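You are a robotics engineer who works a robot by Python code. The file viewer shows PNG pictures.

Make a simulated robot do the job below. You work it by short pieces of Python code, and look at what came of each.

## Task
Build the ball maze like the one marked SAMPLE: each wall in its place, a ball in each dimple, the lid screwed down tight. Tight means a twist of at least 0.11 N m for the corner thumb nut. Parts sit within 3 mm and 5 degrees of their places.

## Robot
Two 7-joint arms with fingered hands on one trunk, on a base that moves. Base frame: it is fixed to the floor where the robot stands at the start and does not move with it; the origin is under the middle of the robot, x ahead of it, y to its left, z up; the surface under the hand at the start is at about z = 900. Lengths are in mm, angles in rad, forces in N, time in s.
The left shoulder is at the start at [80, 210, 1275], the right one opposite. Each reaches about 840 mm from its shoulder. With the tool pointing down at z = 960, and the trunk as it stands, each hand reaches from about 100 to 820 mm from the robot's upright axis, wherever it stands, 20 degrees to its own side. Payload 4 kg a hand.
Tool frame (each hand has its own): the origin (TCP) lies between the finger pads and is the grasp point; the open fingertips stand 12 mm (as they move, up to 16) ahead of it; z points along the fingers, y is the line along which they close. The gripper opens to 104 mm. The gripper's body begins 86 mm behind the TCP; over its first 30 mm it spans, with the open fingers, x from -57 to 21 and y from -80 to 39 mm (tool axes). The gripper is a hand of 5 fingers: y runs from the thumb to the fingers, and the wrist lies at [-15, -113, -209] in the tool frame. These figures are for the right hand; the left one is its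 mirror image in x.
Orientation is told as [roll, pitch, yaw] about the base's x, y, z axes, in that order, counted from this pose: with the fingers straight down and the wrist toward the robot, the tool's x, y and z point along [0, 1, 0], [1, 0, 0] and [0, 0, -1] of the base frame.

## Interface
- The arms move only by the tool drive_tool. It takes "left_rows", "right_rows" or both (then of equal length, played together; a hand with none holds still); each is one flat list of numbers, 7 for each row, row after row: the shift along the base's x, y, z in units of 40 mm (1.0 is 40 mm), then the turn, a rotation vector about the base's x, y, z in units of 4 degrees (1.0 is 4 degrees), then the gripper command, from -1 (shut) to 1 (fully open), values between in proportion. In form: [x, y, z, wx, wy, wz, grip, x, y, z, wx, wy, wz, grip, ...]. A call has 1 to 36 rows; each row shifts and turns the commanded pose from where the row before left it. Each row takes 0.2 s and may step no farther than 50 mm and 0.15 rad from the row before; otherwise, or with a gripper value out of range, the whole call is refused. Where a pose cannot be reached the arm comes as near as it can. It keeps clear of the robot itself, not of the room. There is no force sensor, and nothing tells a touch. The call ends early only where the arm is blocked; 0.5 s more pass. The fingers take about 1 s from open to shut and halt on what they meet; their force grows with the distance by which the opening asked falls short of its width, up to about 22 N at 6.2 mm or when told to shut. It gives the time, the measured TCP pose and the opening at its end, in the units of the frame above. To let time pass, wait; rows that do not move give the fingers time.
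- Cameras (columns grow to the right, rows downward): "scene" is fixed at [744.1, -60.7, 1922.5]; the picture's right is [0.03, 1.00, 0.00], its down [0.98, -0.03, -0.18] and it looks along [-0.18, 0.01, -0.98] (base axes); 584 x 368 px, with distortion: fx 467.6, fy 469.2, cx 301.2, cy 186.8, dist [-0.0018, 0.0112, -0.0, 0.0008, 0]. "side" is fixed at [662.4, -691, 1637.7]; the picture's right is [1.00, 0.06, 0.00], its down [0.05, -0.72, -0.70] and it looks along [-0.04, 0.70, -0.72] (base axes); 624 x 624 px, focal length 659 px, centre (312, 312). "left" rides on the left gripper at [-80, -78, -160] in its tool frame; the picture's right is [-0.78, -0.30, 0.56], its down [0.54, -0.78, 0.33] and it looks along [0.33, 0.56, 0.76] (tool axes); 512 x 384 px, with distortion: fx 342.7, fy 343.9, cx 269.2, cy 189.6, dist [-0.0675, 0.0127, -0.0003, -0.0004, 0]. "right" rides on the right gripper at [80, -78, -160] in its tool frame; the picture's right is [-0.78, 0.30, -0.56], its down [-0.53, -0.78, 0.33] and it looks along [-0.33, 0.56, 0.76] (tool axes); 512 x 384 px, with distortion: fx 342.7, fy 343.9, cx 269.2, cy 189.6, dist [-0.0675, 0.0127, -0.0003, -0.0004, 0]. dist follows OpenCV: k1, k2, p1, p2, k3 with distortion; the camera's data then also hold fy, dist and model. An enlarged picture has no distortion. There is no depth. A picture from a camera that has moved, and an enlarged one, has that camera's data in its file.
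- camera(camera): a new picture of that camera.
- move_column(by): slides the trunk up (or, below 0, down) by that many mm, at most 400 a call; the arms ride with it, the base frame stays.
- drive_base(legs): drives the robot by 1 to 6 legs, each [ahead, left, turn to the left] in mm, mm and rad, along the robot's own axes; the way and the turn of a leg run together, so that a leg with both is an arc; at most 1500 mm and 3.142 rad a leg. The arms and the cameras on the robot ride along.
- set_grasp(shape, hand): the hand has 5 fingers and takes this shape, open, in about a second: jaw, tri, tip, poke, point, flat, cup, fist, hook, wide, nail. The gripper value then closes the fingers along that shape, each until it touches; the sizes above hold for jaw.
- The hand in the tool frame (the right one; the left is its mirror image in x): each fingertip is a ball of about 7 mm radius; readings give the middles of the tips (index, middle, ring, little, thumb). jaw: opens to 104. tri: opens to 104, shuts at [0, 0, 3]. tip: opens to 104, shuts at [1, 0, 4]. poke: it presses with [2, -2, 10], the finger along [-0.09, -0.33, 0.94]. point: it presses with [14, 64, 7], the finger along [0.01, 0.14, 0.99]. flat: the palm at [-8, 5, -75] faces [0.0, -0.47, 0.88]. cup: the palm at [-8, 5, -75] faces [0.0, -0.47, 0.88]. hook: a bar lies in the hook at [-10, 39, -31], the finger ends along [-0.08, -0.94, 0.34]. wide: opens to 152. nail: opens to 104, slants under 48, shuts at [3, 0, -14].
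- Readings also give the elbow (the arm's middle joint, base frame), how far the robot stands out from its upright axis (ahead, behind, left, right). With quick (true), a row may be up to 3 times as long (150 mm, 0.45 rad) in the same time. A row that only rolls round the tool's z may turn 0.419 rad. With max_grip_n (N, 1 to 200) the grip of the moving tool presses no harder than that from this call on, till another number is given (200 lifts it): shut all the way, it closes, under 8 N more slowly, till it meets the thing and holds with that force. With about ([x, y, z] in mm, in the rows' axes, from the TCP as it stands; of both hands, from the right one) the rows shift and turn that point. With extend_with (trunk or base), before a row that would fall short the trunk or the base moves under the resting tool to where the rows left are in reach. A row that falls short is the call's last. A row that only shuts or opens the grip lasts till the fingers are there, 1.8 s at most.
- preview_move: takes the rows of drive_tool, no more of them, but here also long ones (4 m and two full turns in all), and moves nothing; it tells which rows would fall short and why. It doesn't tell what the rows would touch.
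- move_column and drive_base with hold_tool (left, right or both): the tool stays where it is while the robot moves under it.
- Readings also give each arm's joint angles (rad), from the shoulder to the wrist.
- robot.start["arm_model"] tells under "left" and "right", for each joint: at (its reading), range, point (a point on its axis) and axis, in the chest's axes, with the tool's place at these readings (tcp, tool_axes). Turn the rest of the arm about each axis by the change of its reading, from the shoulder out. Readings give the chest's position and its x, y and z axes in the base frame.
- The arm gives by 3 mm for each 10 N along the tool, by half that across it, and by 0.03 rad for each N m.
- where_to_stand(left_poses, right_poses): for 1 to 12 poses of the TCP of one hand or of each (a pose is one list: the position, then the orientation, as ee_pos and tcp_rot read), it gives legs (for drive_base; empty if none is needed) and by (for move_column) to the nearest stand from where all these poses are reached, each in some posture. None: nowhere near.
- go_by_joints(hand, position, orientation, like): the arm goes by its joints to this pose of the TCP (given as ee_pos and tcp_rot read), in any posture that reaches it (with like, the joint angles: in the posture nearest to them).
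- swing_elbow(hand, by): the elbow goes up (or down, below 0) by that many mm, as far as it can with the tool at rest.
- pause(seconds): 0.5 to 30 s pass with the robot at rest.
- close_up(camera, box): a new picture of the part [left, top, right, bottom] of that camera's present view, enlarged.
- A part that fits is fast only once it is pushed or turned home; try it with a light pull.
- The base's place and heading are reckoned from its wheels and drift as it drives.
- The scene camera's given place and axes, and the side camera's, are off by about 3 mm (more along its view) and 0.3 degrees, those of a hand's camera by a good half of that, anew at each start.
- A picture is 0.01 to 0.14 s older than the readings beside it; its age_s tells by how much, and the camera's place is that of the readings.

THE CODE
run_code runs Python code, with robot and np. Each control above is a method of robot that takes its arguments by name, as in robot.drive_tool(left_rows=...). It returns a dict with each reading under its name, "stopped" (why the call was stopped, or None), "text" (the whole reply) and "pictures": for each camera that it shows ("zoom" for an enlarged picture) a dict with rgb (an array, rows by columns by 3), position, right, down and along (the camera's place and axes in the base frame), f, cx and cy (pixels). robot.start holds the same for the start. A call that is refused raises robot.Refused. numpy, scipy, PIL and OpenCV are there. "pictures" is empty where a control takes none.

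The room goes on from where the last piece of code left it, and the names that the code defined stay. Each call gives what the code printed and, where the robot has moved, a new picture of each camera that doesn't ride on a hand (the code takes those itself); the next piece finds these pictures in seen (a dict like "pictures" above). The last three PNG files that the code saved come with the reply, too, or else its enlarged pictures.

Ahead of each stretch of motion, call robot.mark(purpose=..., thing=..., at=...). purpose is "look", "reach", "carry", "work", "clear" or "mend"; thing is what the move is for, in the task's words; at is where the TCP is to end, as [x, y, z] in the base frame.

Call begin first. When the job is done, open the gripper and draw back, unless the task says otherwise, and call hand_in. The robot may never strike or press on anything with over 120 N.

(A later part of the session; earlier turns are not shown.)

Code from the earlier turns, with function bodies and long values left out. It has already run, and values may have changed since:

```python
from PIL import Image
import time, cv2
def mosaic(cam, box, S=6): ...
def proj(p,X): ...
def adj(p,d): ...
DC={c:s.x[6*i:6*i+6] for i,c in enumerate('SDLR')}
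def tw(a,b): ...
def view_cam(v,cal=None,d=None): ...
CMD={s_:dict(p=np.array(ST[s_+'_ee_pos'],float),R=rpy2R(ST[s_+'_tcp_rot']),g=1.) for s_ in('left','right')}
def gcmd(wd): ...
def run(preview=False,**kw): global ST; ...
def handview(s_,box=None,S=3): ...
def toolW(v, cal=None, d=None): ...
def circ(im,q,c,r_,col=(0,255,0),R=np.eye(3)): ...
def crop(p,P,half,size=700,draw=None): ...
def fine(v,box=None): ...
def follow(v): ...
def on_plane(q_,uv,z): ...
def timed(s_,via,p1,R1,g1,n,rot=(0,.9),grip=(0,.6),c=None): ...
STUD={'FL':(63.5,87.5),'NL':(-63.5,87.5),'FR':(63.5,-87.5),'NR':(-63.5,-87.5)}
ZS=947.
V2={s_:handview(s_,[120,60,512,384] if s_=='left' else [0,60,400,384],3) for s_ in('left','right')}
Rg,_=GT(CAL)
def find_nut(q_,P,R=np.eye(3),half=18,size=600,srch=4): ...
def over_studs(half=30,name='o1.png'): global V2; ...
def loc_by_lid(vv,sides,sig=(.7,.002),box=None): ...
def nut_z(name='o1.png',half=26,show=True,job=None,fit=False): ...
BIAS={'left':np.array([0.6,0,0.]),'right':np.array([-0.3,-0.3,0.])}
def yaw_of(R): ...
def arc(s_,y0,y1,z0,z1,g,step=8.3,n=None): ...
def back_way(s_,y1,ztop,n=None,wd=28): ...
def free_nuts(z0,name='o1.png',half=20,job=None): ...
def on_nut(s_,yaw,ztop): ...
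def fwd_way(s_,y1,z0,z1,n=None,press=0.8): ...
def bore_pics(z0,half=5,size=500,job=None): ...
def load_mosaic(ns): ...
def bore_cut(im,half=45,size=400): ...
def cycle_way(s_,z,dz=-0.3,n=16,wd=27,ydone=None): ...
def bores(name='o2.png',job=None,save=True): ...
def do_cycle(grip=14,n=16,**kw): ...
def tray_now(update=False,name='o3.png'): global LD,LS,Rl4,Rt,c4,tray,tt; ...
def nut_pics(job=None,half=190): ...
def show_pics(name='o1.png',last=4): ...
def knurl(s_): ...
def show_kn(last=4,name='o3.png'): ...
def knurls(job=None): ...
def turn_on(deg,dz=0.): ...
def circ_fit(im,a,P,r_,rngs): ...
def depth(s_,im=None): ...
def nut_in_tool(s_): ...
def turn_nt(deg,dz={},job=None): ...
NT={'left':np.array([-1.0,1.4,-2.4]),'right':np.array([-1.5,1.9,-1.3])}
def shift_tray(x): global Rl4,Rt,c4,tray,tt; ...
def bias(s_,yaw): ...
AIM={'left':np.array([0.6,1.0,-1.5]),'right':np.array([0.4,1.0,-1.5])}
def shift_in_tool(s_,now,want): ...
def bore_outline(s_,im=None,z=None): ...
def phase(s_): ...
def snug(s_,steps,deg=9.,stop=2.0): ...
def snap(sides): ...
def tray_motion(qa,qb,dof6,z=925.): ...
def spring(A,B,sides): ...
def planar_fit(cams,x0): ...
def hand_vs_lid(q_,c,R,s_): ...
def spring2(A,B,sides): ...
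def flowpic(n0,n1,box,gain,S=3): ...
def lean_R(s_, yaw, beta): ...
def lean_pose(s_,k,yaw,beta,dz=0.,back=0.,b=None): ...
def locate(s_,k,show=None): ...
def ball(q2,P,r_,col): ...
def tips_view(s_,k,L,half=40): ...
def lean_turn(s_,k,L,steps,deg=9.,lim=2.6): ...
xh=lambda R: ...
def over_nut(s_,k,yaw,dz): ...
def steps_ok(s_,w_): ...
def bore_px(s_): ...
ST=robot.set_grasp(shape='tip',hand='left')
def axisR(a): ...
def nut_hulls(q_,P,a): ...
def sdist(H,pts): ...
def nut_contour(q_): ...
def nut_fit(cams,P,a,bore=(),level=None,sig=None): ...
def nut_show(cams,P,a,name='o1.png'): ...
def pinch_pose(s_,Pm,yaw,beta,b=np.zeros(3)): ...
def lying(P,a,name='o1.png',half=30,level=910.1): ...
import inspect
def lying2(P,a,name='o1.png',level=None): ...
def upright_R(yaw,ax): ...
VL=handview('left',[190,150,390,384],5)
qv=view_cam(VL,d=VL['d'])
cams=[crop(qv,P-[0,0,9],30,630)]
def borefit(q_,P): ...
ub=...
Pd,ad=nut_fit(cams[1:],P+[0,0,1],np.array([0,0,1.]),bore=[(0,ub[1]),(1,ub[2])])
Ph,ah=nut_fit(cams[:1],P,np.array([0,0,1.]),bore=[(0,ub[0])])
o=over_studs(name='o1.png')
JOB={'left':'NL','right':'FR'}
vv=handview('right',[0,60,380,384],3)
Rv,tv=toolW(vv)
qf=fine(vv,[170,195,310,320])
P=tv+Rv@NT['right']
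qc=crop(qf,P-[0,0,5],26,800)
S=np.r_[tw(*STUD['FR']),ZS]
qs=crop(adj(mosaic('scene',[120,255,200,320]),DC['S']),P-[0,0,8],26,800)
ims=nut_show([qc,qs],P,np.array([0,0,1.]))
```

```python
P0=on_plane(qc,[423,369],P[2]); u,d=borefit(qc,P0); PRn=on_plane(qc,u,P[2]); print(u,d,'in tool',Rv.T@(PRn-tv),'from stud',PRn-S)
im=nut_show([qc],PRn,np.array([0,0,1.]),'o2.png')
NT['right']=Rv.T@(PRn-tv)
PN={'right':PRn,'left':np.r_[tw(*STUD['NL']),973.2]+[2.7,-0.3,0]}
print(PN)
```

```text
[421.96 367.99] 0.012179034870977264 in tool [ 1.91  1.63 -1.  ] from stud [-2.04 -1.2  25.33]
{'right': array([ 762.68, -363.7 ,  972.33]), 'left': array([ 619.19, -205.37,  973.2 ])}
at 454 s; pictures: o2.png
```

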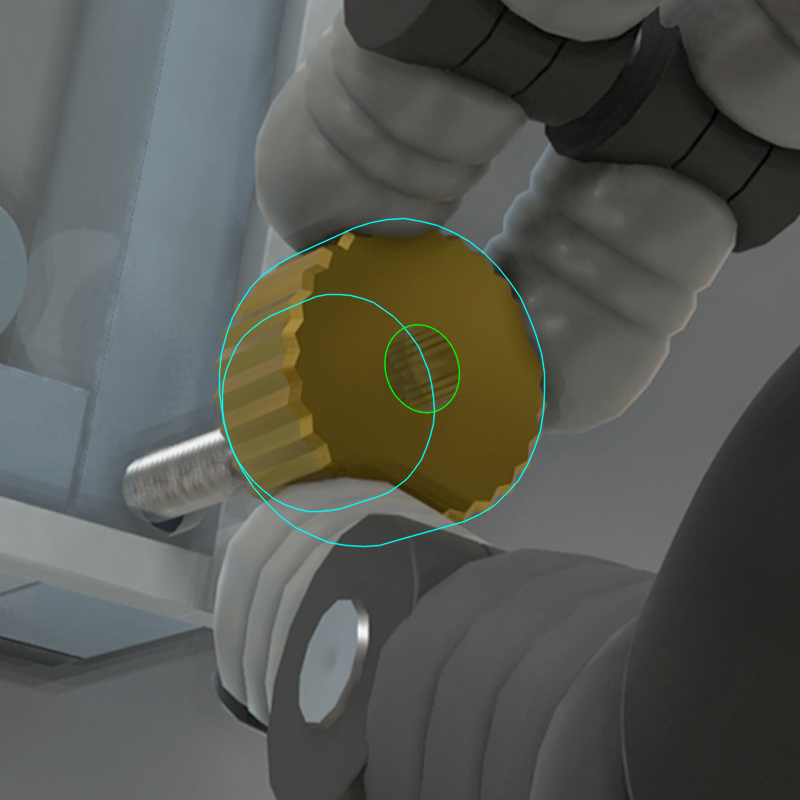

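```python
ways={}
for s_,k in JOB.items():
    c=CMD[s_]; p=c['p']+Rg.T@(np.r_[tw(*STUD[k]),963.0]-PN[s_]); ways[s_]=[(p+[0,0,2.5],c['R'],-1,1),(p,c['R'],-1,1),(p,c['R'],-1,1)]
robot.mark(purpose='carry',thing='thumb nuts',at=p.round(1).tolist()); run(**ways)
def both_now(zl=None,name='o1.png'):
    global cams,qc
    S=np.r_[tw(*STUD['NL']),ZS]; VL=handview('left',[190,150,390,384],5); qv=view_cam(VL,d=VL['d']); Rv,tv=toolW(VL); P=tv+Rv@NT['left']+[.35,.6,1.2]
    cams=[crop(adj(mosaic(cam,bx),DC[key]),P-[0,0,10],26,630) for cam,key,bx in(('side','D',[255,365,355,460]),('scene','S',[185,185,275,245]))]
    ub=[borefit(q_,P)[0] for q_ in cams]; Pd,ad=nut_fit(cams,P,np.array([0,0,1.]),bore=[(0,ub[0]),(1,ub[1])],sig=3.); print('left: top from stud',(Pd-S).round(2),'tilt',np.degrees(ad[:2]).round(1),'by hand pose',(P-S).round(2))
    ims=nut_show(cams,Pd,ad,name)
    for im,q_ in zip(ims,cams): circ(im,q_,S,1.5,(255,0,0))
    vv=handview('right',[0,60,380,384],3); loc_by_lid(vv,'FNLR'); Rv,tv=toolW(vv); qf=fine(vv,[170,195,310,320]); P=tv+Rv@NT['right']; qc=crop(qf,P-[0,0,5],26,630); S=np.r_[tw(*STUD['FR']),ZS]
    u,d=borefit(qc,P); Pr=on_plane(qc,u,P[2]); print('right: top from stud',(Pr-S).round(2),'in tool',(Rv.T@(Pr-tv)).round(2),'dr %.2f'%d)
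    im=nut_show([qc],Pr,np.array([0,0,1.]),name)[0]; circ(im,qc,S,1.5,(255,0,0)); circ(im,qc,S-[0,0,17],2.5,(255,0,255))
    Image.fromarray(np.hstack(ims+[im])).save(name); return {'left':Pd,'right':Pr}
PN=both_now()
```

```text
left t 455.1 pos [ 612.4 -203.8  959.6] rot [-51.05  -0.17  34.78] err [ 2.34 -0.13  0.95] [-0.25 -0.03 -0.23] w 14.7 tips [-0.8, 14.5, 4.2] [-1.4, -13.8, 2.3] elbow [213.1, 70.3, 976.1] q [-1.58 -0.06  0.83  1.9  -0.56 -0.98  1.79] chest [152.5, -172.7, 1275.2]  
right t 455.1 pos [ 764.  -362.9  962.3] rot [ 0.29  0.   85.03] err [-0.89 -0.21  0.82] [-0.02  0.24  0.02] w 10.8 tips [9.7, 14.0, 5.0] [0.5, -14.1, 2.7] elbow [470.5, -484.7, 1124.8] q [ 0.36  1.11 -0.58  0.65  1.16 -1.61 -1.45] chest [152.5, -172.7, 1275.2]  
left: top from stud [ 0.28 -0.14 16.51] tilt [-1.   3.9] by hand pose [-0.14  0.09 15.48]
right d [ 0.2  -1.76  0.58] [-0.01  0.02 -0.04] {'F': 40, 'N': 20, 'R': 38} of 98
right: top from stud [-0.39 -0.16 16.03] in tool [ 1.91  1.63 -1.  ] dr 0.01
at 455 s; pictures: scene, side, o1.png
```

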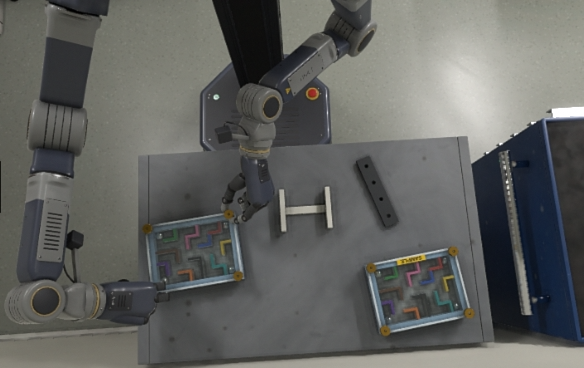

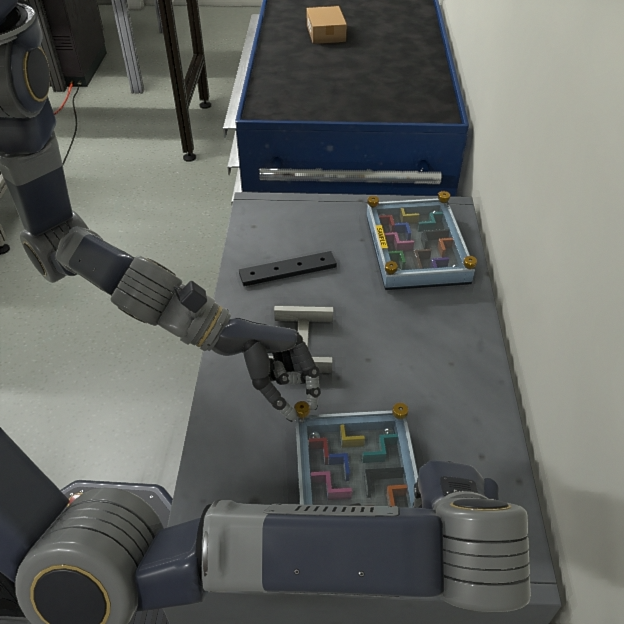

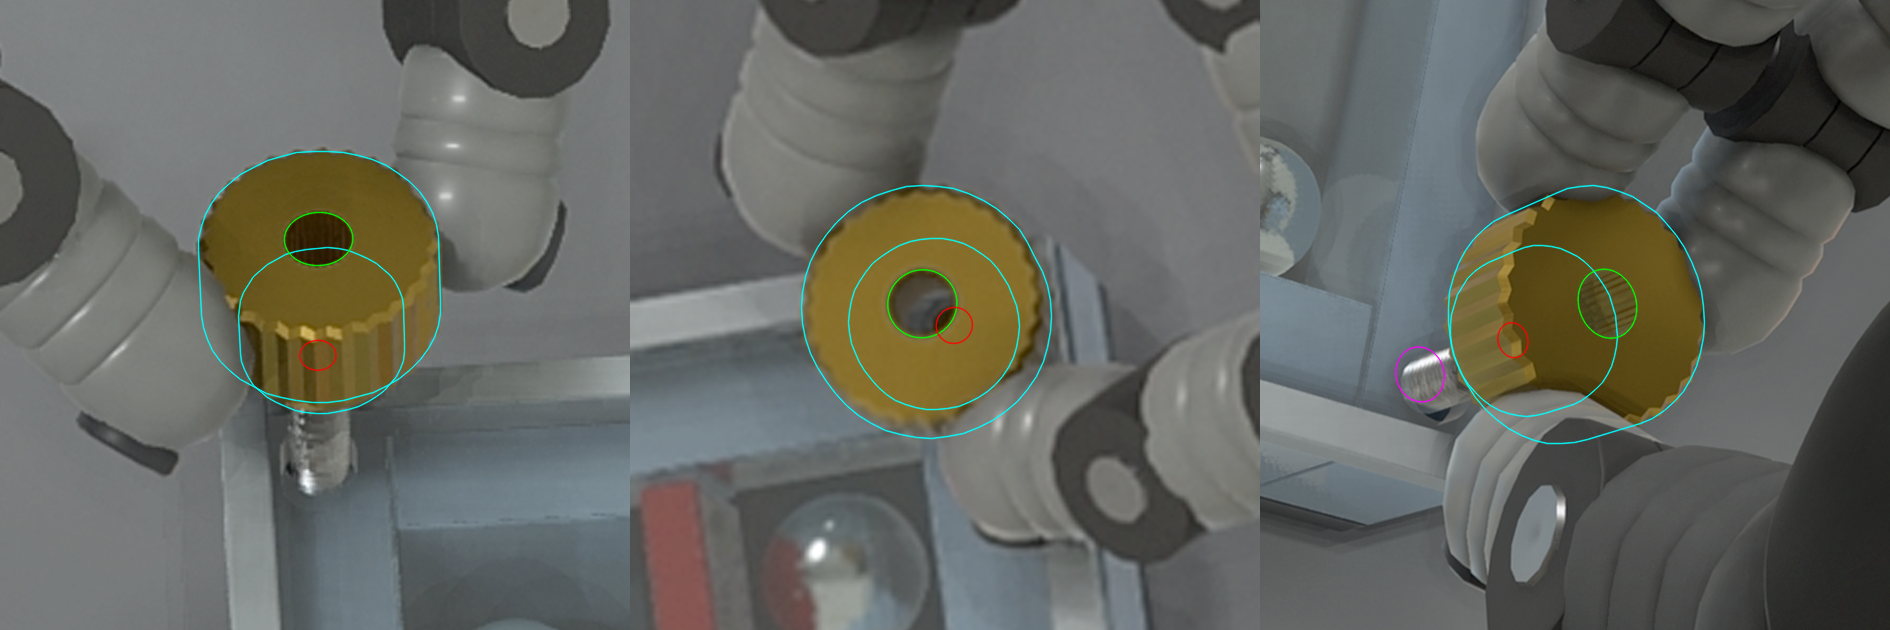

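```python
ways={}
for s_,k,dd in(('left','NL',[0,.4,0]),('right','FR',[0,0,0])):
    c=CMD[s_]; p=c['p']+Rg.T@(np.r_[tw(*STUD[k]),951.0]-PN[s_]+dd); ways[s_]=[(np.r_[p[:2],c['p'][2]-1.5],c['R'],-1,1),(p,c['R'],-1,4),(p,c['R'],-1,1)]
robot.mark(purpose='carry',thing='thumb nuts',at=p.round(1).tolist()); run(**ways)
PN=both_now()
```

```text
left t 457.0 pos [ 612.5 -203.1  947.1] rot [-50.88  -0.23  34.84] err [2.74 0.03 0.95] [-0.07  0.02 -0.17] w 14.6 tips [-0.8, 14.5, 4.2] [-1.4, -13.8, 2.3] elbow [214.7, 74.2, 973.1] q [-1.58 -0.08  0.82  1.87 -0.57 -0.95  1.84] chest [152.8, -173.4, 1275.9]  
right t 457.0 pos [ 763.8 -364.   950.1] rot [ 0.29  0.   84.91] err [-1.47 -1.48  0.64] [-0.02  0.24 -0.09] w 10.6 tips [9.9, 13.2, 4.4] [0.5, -14.1, 2.7] elbow [469.3, -480.7, 1124.6] q [ 0.35  1.1  -0.58  0.62  1.16 -1.58 -1.48] chest [152.8, -173.4, 1275.9]  
left: top from stud [0.14 0.14 3.38] tilt [1.4 4.2] by hand pose [0.44 1.04 3.01]
right d [ 0.16 -1.16  0.52] [-0.03  0.02 -0.01] {'F': 39, 'N': 15, 'R': 36} of 91
right: top from stud [ 0.39 -1.31  3.92] in tool [ 1.81  0.98 -1.  ] dr 0.02
at 457 s; pictures: scene, side, o1.png
```

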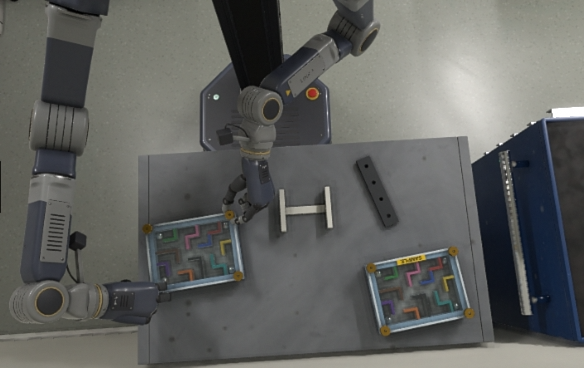

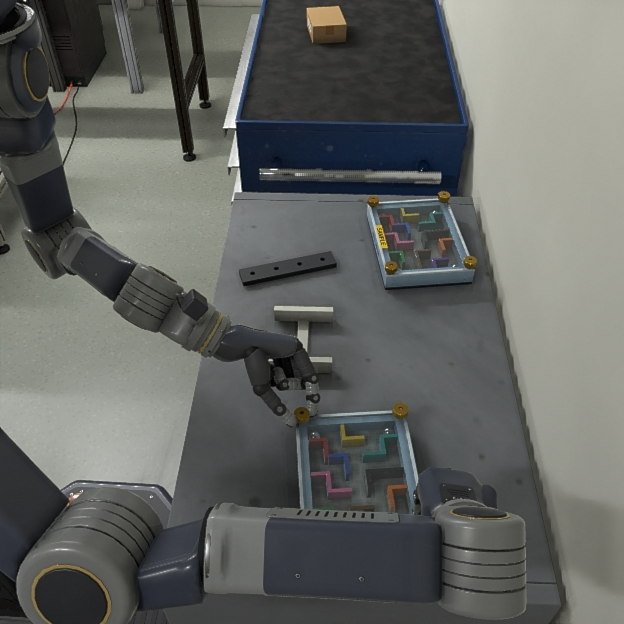

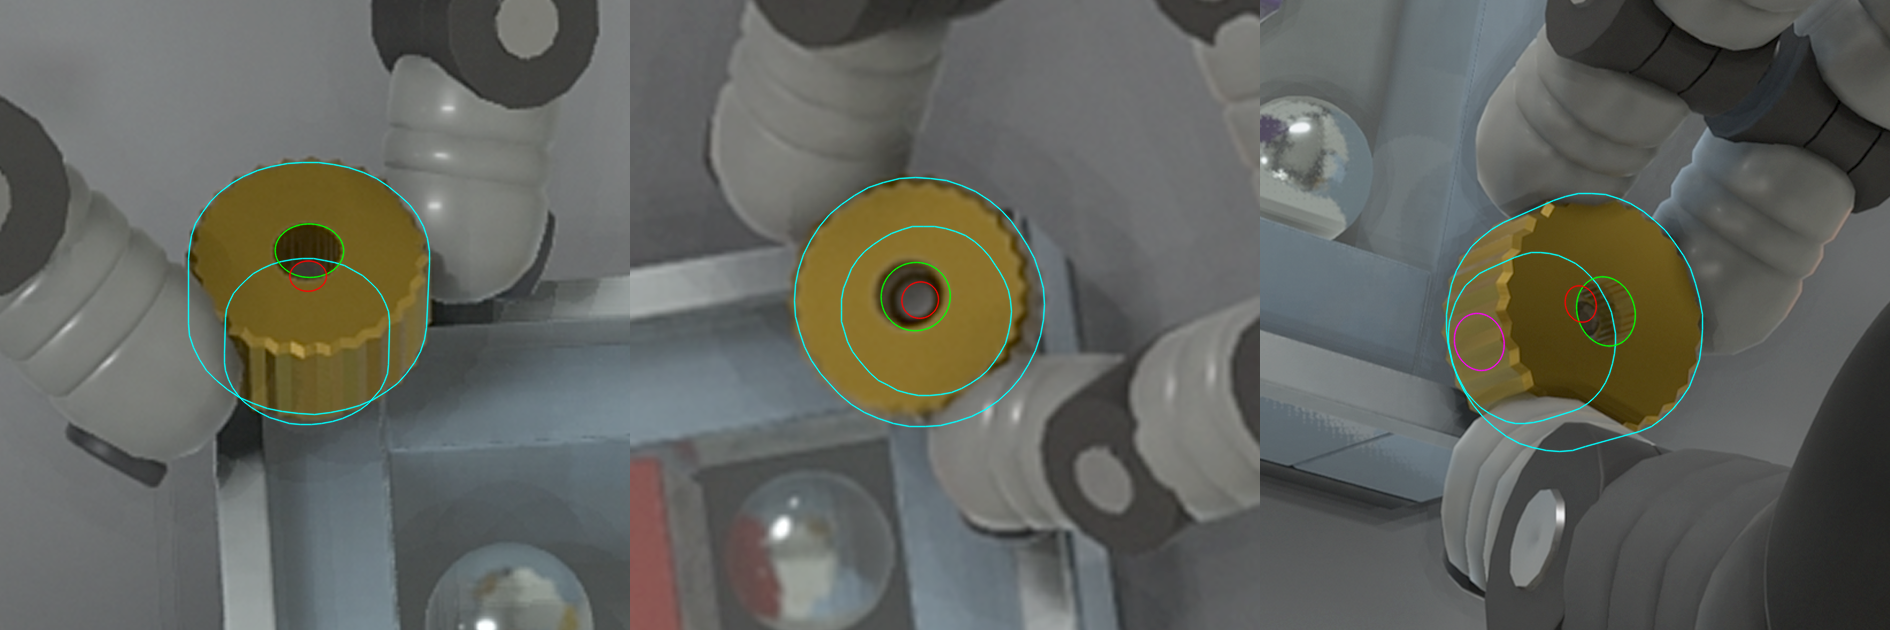

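```python
BIAS['right']=np.array([-0.8,-1.2,0.9]); AIM['right']=np.array([1.3,1.2,-1.2]); BIAS['left']=np.array([1.8,0.,1.3])
YR={'left':(88,-98),'right':(88,-98)}; ZN={'left':950.3,'right':950.1}
c=CMD['right']; print('right off',c['p']-on_nut('right',85,950.1)[0])
wr=arc('right',85,-98,950.0,949.55,-1,n=23); off=c['p']-on_nut('right',85,950.0)[0]
wr=[(p+off*max(0,1-(i+1)/3),R,g,k) for i,(p,R,g,k) in enumerate(wr)]
c=CMD['left']; g=gcmd(32); pU,RU=on_nut('left',88,976)
c2=dict(p=c['p']+[0,0,14],R=c['R'],g=g)
wl=[(c['p'],c['R'],g,2),(c['p']+[0,0,5],c['R'],g,1),(c2['p'],c['R'],g,1)]+timed('left',[],pU,RU,g,14,rot=(0,1),c=c2)
steps_ok('left',wl); steps_ok('right',wr); run(left=wl,right=wr,preview=True)
```

```text
right off [0.52 0.16 0.65]
left 18 rows, longest 9.0 mm, 0.114 rad
right 23 rows, longest 0.5 mm, 0.139 rad
23 rows: every row is in reach
left fingertips at the last pose, as now bent (base frame): [[617.0, -191.0, 972.0], [607.0, -208.0, 1034.0], [590.0, -210.0, 1042.0], [578.0, -209.0, 1047.0], [615.0, -220.0, 973.0]]
right fingertips at the last pose, as now bent (base frame): [[769.0, -375.0, 945.0], [751.0, -371.0, 945.0], [738.0, -354.0, 1014.0], [726.0, -350.0, 1019.0], [764.0, -347.0, 946.0]]
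at 457 s; pictures: scene, side
```

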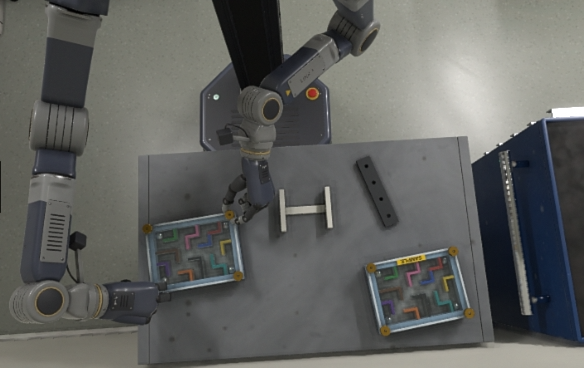

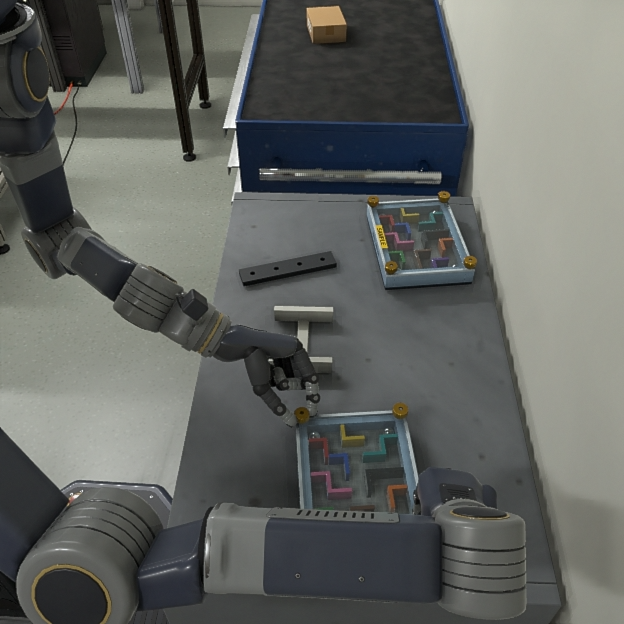

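```python
print(ST['time'])
c=CMD['left']; g=gcmd(32); pU,RU=on_nut('left',85,974)
c2=dict(p=c['p']+[0,0,14],R=c['R'],g=g)
wl=[(c['p'],c['R'],g,1),(c['p']+[0,0,5],c['R'],g,1),(c2['p'],c['R'],g,1)]+timed('left',[],pU,RU,g,12,rot=(0,1),c=c2)
steps_ok('left',wl)
robot.mark(purpose='clear',thing='thumb nut',at=pU.round(1).tolist()); run(left=wl)
ims=[robot.camera(camera=c_)['pictures'][c_]['rgb'] for c_ in('left','right')]
Image.fromarray(np.hstack(ims)).resize((2048,768)).save('o1.png')
```

```text
457.0
left 15 rows, longest 9.0 mm, 0.129 rad
left t 461.3 pos [ 615.7 -205.7  973.3] rot [ 0.11 -0.06 84.74] err [2.47 0.54 1.06] [ 0.02  0.07 -0.27] w 32.1 tips [-1.4, 23.2, 4.8] [0.8, -23.9, 2.9] elbow [318.2, -202.4, 1117.5] q [-1.16  1.05  0.88  0.98 -1.4  -1.92  1.75] chest [152.9, -175.1, 1275.5]
at 461 s; pictures: scene, side
```

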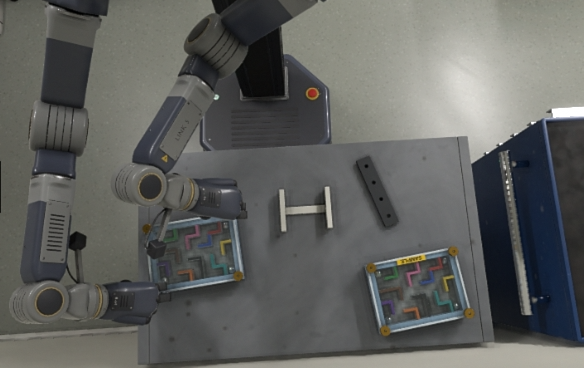

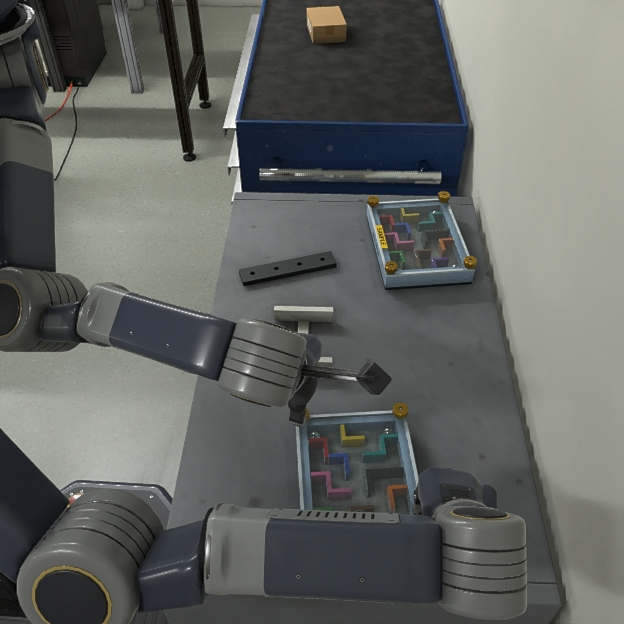

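```python
robot.mark(purpose='reach',thing='thumb nut',at=on_nut('left',85,950.4)[0].round(1).tolist())
ST=robot.set_grasp(shape='tri',hand='left'); CMD['left']['g']=1.
free_nuts({'left':950.5},job={'left':'NL'})
```

```text
left d [-0.04 -0.07  0.55] [-0.01 -0.   -0.04] {'F': 7, 'N': 25, 'L': 38} of 71
true minus command [2.98 0.03 1.61] [-0.14 -0.09 -0.34]
  nut (assumed) in tool [ 1.82  0.91 22.3 ]
at 462 s; pictures: scene, side, o1.png
```

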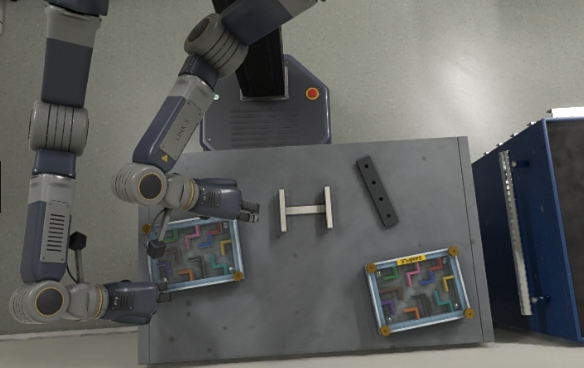

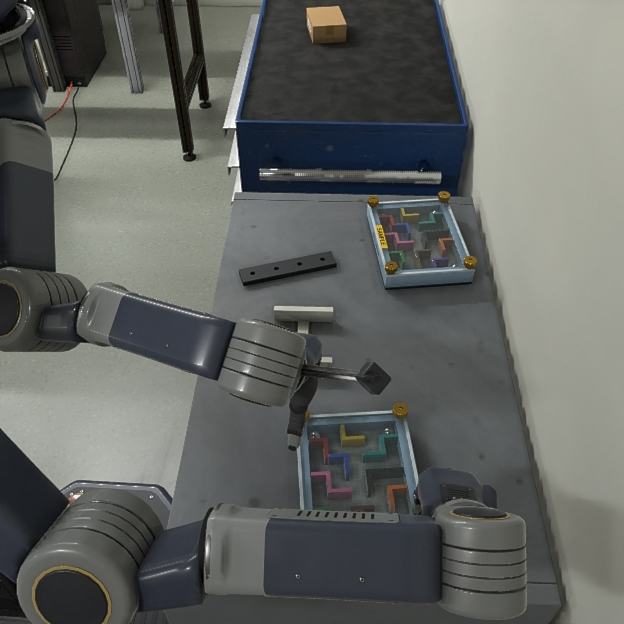

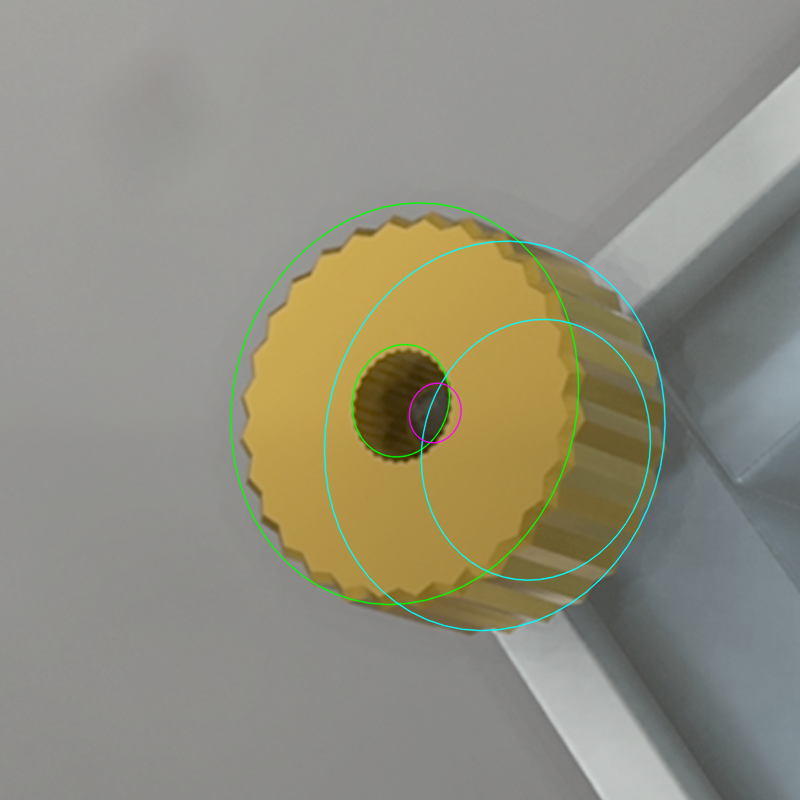

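```python
BIAS['left']=np.array([2.5,0.1,1.6]); AIM['left']=np.array([-0.3,1.,-1.5]); g=gcmd(28)
c=CMD['left']; p,R=on_nut('left',85,950.3)
run(left=[(c['p']+(p-c['p'])*.15,R,.3,1),(c['p']+(p-c['p'])*.35,R,-.2,1),(c['p']+(p-c['p'])*.6,R,g,1),(c['p']+(p-c['p'])*.85,R,g,1),(p,R,g,2)])
free_nuts({'left':950.4,'right':950.4})
```

```text
left t 463.9 pos [ 614.4 -206.5  948.3] rot [ 0.    0.11 84.74] err [ 2.78 -0.26  0.05] [-0.16 -0.03 -0.27] w 30.4 tips [-9.6, 20.2, 3.1] [-0.3, -21.9, 2.5] elbow [313.4, -202.2, 1112.5] q [-1.17  1.03  0.94  0.95 -1.4  -1.87  1.79] chest [152.9, -174.7, 1274.9]  
left d [0.36 0.15 1.17] [ 0.   -0.01 -0.01] {'F': 5, 'N': 20, 'L': 33} of 62
true minus command [ 3.23 -0.28  1.64] [-0.19 -0.1  -0.32]
  nut (assumed) in tool [ 0.46  1.31 -1.56]
right d [0.02 0.07 0.68] [0.01 0.   0.  ] {'F': 39, 'N': 15, 'R': 33} of 90
true minus command [-0.39 -1.2   1.29] [-0.01  0.16 -0.06]
  nut (assumed) in tool [ 2.22  0.96 -0.45]
at 464 s; pictures: scene, side, o1.png
```

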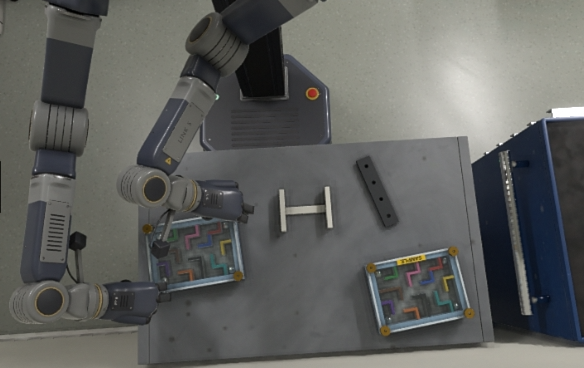

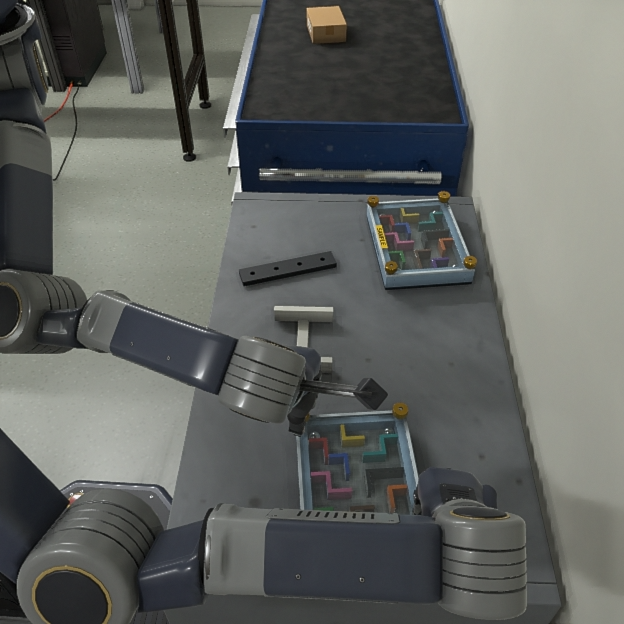

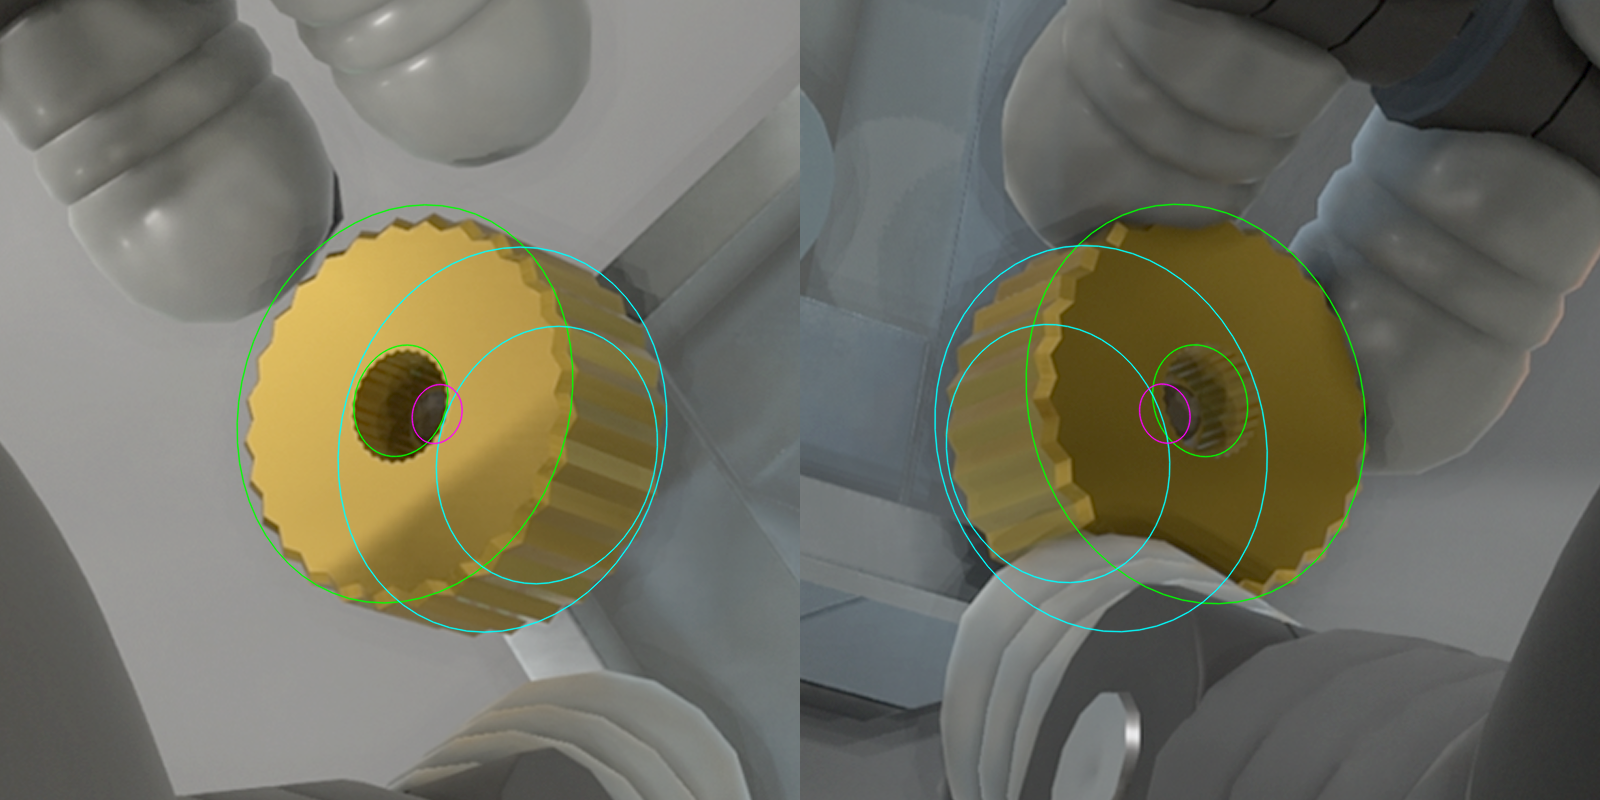

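```python
BIAS['left']=np.array([2.6,0.,1.6]); BIAS['right']=np.array([-0.6,-1.2,1.1])
def blend(s_,way,k=3):
    c=CMD[s_]; off=c['p']-way[0][0]; return [(p+off*max(0,1-(i+1)/k),R,g,n) for i,(p,R,g,n) in enumerate(way)]
cl,cr=CMD['left'],CMD['right']
wl=[(cl['p'],cl['R'],-1,1)]+blend('left',arc('left',85,-98,949.9,949.4,-1,n=23))
wr=[(cr['p'],cr['R'],-1,1)]+blend('right',arc('right',85,-98,949.8,949.3,-1,n=23))
run(left=wl,right=wr,preview=True)
robot.mark(purpose='work',thing='thumb nuts',at=wr[-1][0].round(1).tolist())
run(left=wl,right=wr,max_grip_n=12)
free_nuts({'left':950.1,'right':950.1}); b=bores()
```

```text
24 rows: every row is in reach
left fingertips at the last pose, as now bent (base frame): [[602.0, -223.0, 946.0], [620.0, -225.0, 946.0], [640.0, -201.0, 1005.0], [651.0, -202.0, 1011.0], [617.0, -182.0, 946.0]]
right fingertips at the last pose, as now bent (base frame): [[769.0, -375.0, 945.0], [751.0, -371.0, 945.0], [738.0, -354.0, 1014.0], [726.0, -350.0, 1019.0], [765.0, -347.0, 946.0]]
left t 469.5 pos [ 615.  -205.1  948.9] rot [ -0.29   0.   -98.66] err [ 2.66 -0.88  1.55] [-0.01  0.24 -0.67] w 13.3 tips [-9.7, 13.2, 4.4] [0.7, -14.4, 2.1] elbow [365.0, -103.5, 1047.2] q [-0.74  0.76  0.72  1.32  0.19 -1.92 -1.48] chest [153.2, -173.1, 1274.0]  
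right t 469.5 pos [ 761.2 -360.8  949.8] rot [ -0.06   0.17 -98.09] err [-1.03 -0.8   1.99] [ 0.13 -0.01 -0.1 ] w 11.7 tips [8.6, 13.7, 3.9] [0.2, -13.9, 2.4] elbow [480.8, -352.8, 1114.7] q [-0.14  1.08 -0.38  0.62 -0.27 -1.93  1.93] chest [153.2, -173.1, 1274.0]  
left d [-1.35  0.7  -0.56] [ 0.02  0.03 -0.02] {'N': 15, 'L': 22} of 41
true minus command [ 1.63 -0.63  1.34] [ 0.03  0.18 -0.62]
  nut (assumed) in tool [ 0.57  0.24 -2.46]
right d [-0.29 -0.6   0.34] [-0.02  0.   -0.03] {'F': 25, 'R': 5} of 31
true minus command [-0.96 -1.5   1.74] [ 0.14 -0.   -0.12]
  nut (assumed) in tool [ 1.61  0.84 -1.36]
at 469 s; pictures: scene, side, o1.png, o2.png
```

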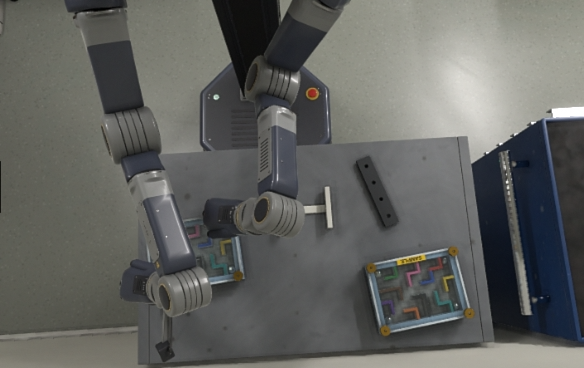

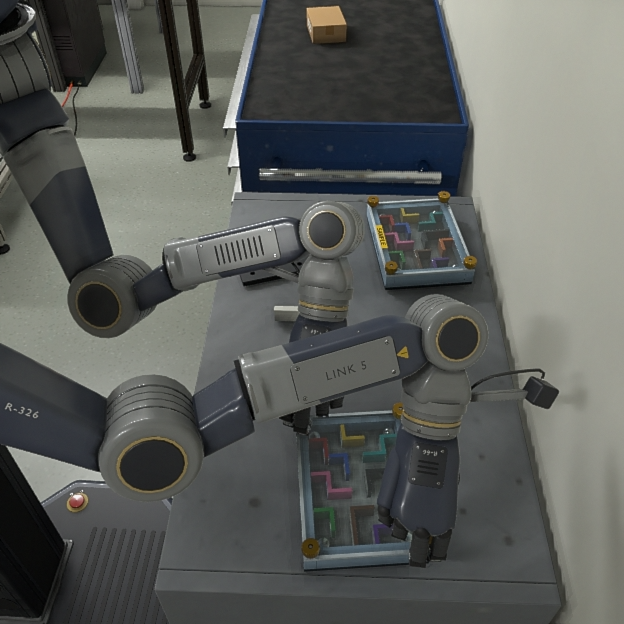

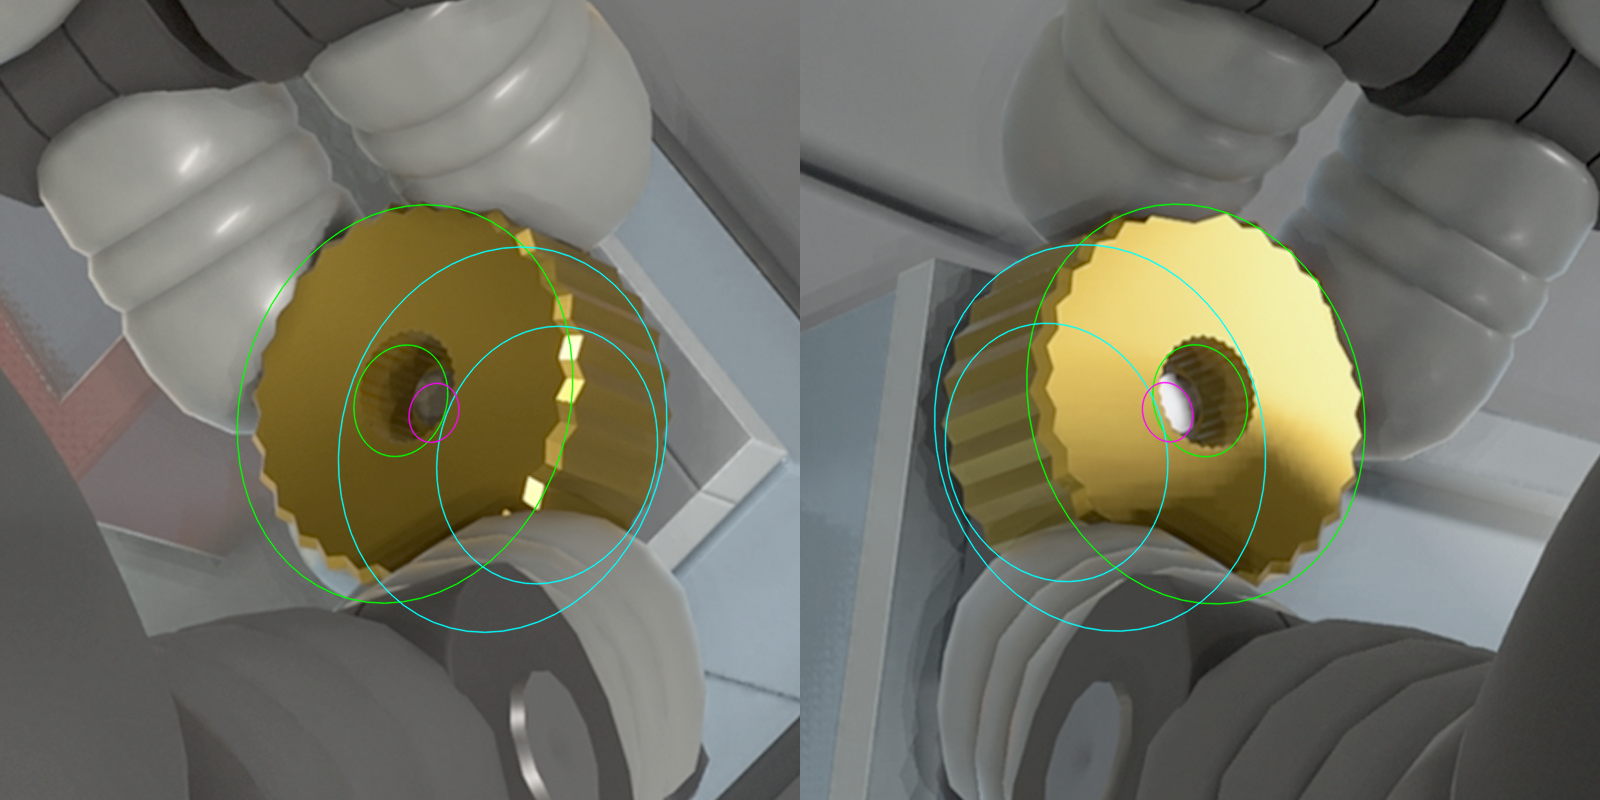

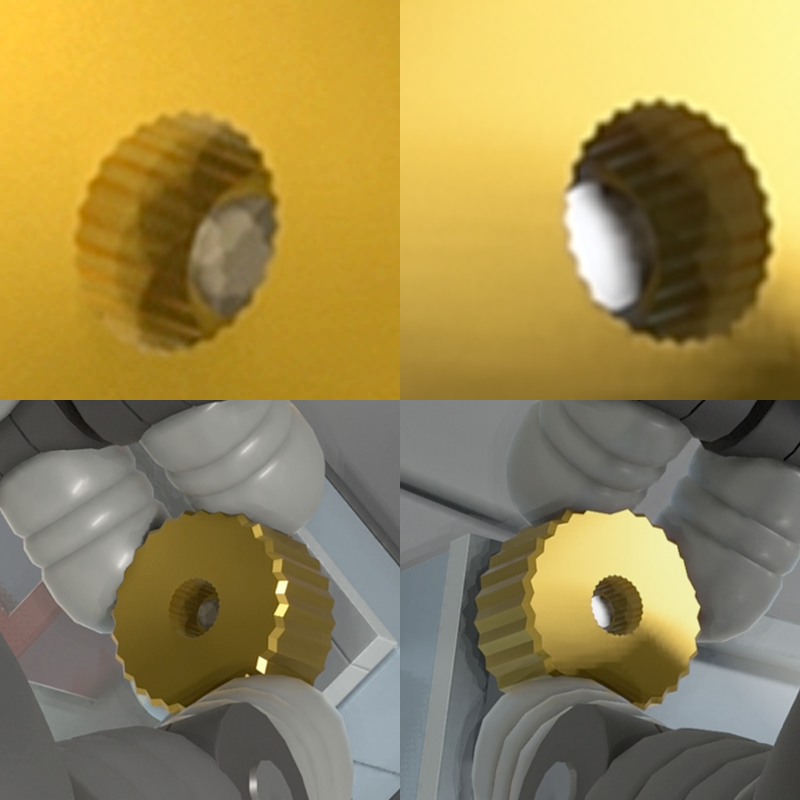

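```python
YR={'left':(88,-98),'right':(88,-98)}
BIAS['left']=np.array([2.3,-0.2,1.5]); BIAS['right']=np.array([-0.6,-1.3,1.3])
def cyc(z,grip=12,n=23,push=.5,ydone=None):
    ways={}
    for s_ in JOB:
        c=CMD[s_]; y0=yaw_of(c['R']); ya,yb=YR[s_]; yb=yb if ydone is None else ydone[s_]; g=gcmd(27); off=c['p']-on_nut(s_,y0,z[s_])[0]
        back=arc(s_,y0,ya,z[s_],z[s_],g,n=n); back=[(p+off*max(0,1-(i+1)/3),R,g_,k) for i,(p,R,g_,k) in enumerate(back)]
        nf=max(1,int(np.ceil(abs(yb-ya)/8.2))); fw=arc(s_,ya,yb,z[s_],z[s_]-abs(yb-ya)/450,-1,n=nf); fw=[(p-[0,0,push*min(1,(i+1)/3)],R,g_,k) for i,(p,R,g_,k) in enumerate(fw)]
        ways[s_]=[(c['p'],c['R'],g,1)]+back+[(back[-1][0],back[-1][1],-1,1)]+fw
    robot.mark(purpose='work',thing='thumb nuts',at=fw[-1][0].round(1).tolist())
    # one call for the way back, one for the stroke
    run(**{s_:w[:n+1] for s_,w in ways.items()}); run(**{s_:w[n+1:] for s_,w in ways.items()},max_grip_n=grip)
B0=[b]
cyc({'left':950.1,'right':950.3},push=.7)
B0.append(bores(save=False)); Image.fromarray(np.vstack([B0[-2][:400],B0[-1]])).save('o1.png')
```

```text
left t 475.6 pos [ 614.8 -206.1  949.4] rot [ 0.17 -0.23 87.95] err [ 2.93 -0.14  1.25] [ 0.19  0.12 -0.06] w 27.4 tips [-8.9, 21.3, 3.7] [0.2, -21.0, 3.4] elbow [316.7, -203.1, 1112.9] q [-1.15  1.05  0.96  0.92 -1.42 -1.89  1.85] chest [153.4, -174.3, 1275.4]  
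right t 475.6 pos [ 763.6 -363.   951.3] rot [ 0.34 -0.17 88.41] err [-1.01 -0.48  2.69] [0.14 0.3  0.4 ] w 26.5 tips [7.7, 20.7, 4.6] [0.1, -21.1, 3.5] elbow [474.9, -476.4, 1131.7] q [ 0.33  1.13 -0.61  0.57  1.19 -1.6  -1.54] chest [153.4, -174.3, 1275.4]  
left t 481.7 pos [ 614.5 -203.2  949.4] rot [ -0.11   0.34 -98.38] err [1.86 0.82 2.37] [ 0.31  0.02 -0.38] w 8.9 tips [-9.1, 11.9, 3.4] [1.0, -13.6, 4.0] elbow [364.7, -102.3, 1047.0] q [-0.74  0.76  0.71  1.32  0.19 -1.92 -1.48] chest [151.8, -173.5, 1275.3]  
right t 481.7 pos [ 760.1 -362.3  950.2] rot [ -0.17  -0.17 -98.2 ] err [-2.13 -2.39  2.7 ] [-0.19  0.15 -0.21] w 12.3 tips [9.2, 12.8, 3.9] [0.0, -14.6, 3.4] elbow [480.1, -353.6, 1116.8] q [-0.14  1.08 -0.37  0.61 -0.28 -1.93  1.93] chest [151.8, -173.5, 1275.3]
at 482 s; pictures: scene, side, o1.png
```

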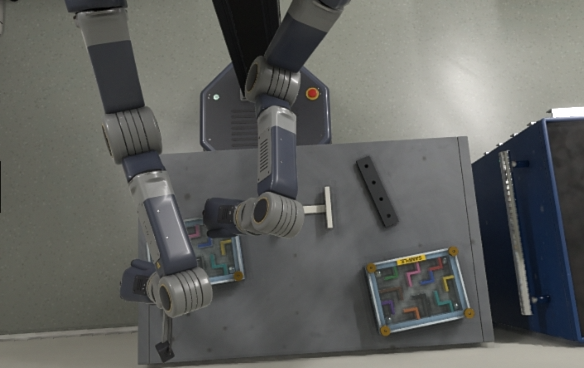

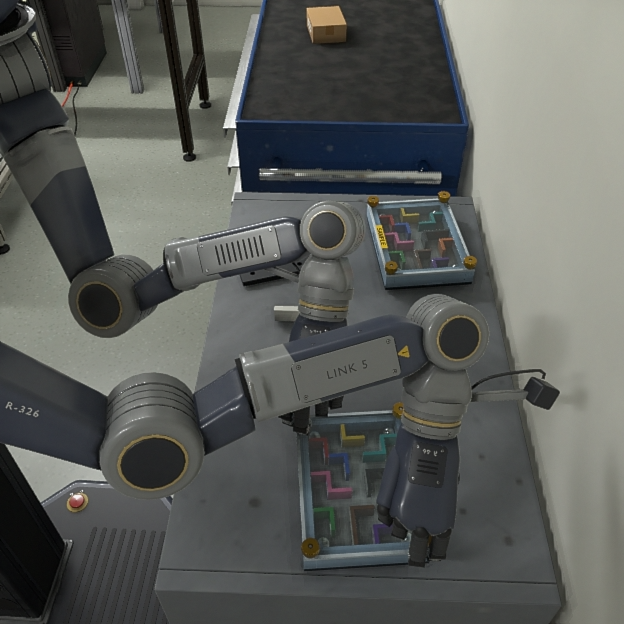

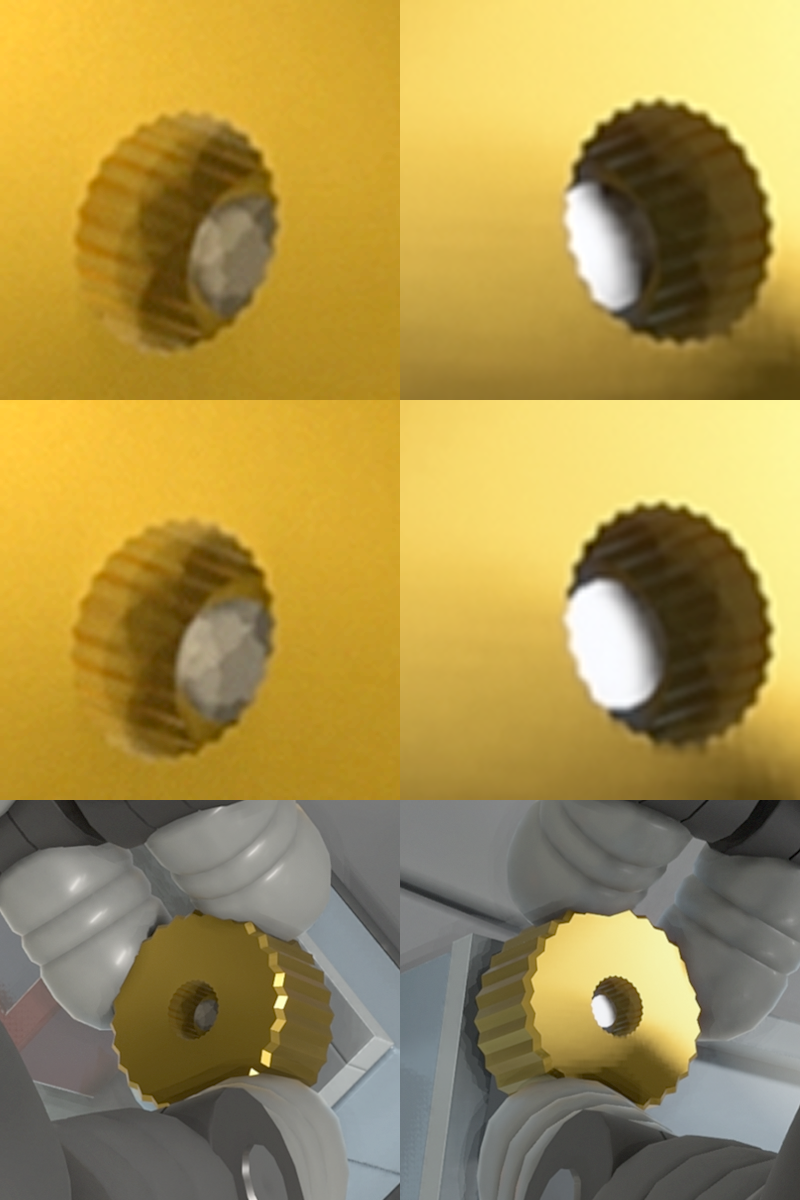

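```python
free_nuts({'left':949.7,'right':949.8}); print(ST['left_fingertips'],ST['right_fingertips'])
for s_ in JOB:
    try: depth(s_)
    except Exception as e: print(e)
```

```text
left d [-1.86 -0.67  0.01] [ 0.    0.01 -0.02] {'N': 14, 'L': 22} of 39
true minus command [ 0.39 -0.68  2.29] [ 0.3   0.01 -0.41]
  nut (assumed) in tool [ 1.53  0.24 -1.43]
right d [ 0.2  -0.01 -0.08] [-0. -0. -0.] {'F': 25, 'R': 5} of 30
true minus command [-1.3  -1.92  2.04] [-0.09  0.08 -0.2 ]
  nut (assumed) in tool [ 1.91  0.48 -1.07]
[[-9.1, 11.9, 3.4], [8.8, 13.8, 4.2], [24.2, -4.2, -65.2], [36.7, -5.8, -69.5], [1.0, -13.6, 4.0]] [[9.2, 12.8, 3.9], [-9.1, 11.5, 4.4], [-25.0, -4.0, -66.2], [-36.9, -5.3, -70.1], [0.0, -14.6, 3.4]]
attempt to get argmax of an empty sequence
right tip depth 2.026 (aside -0.02; dr -0.05 -0.02)
at 482 s; pictures: o1.png
```

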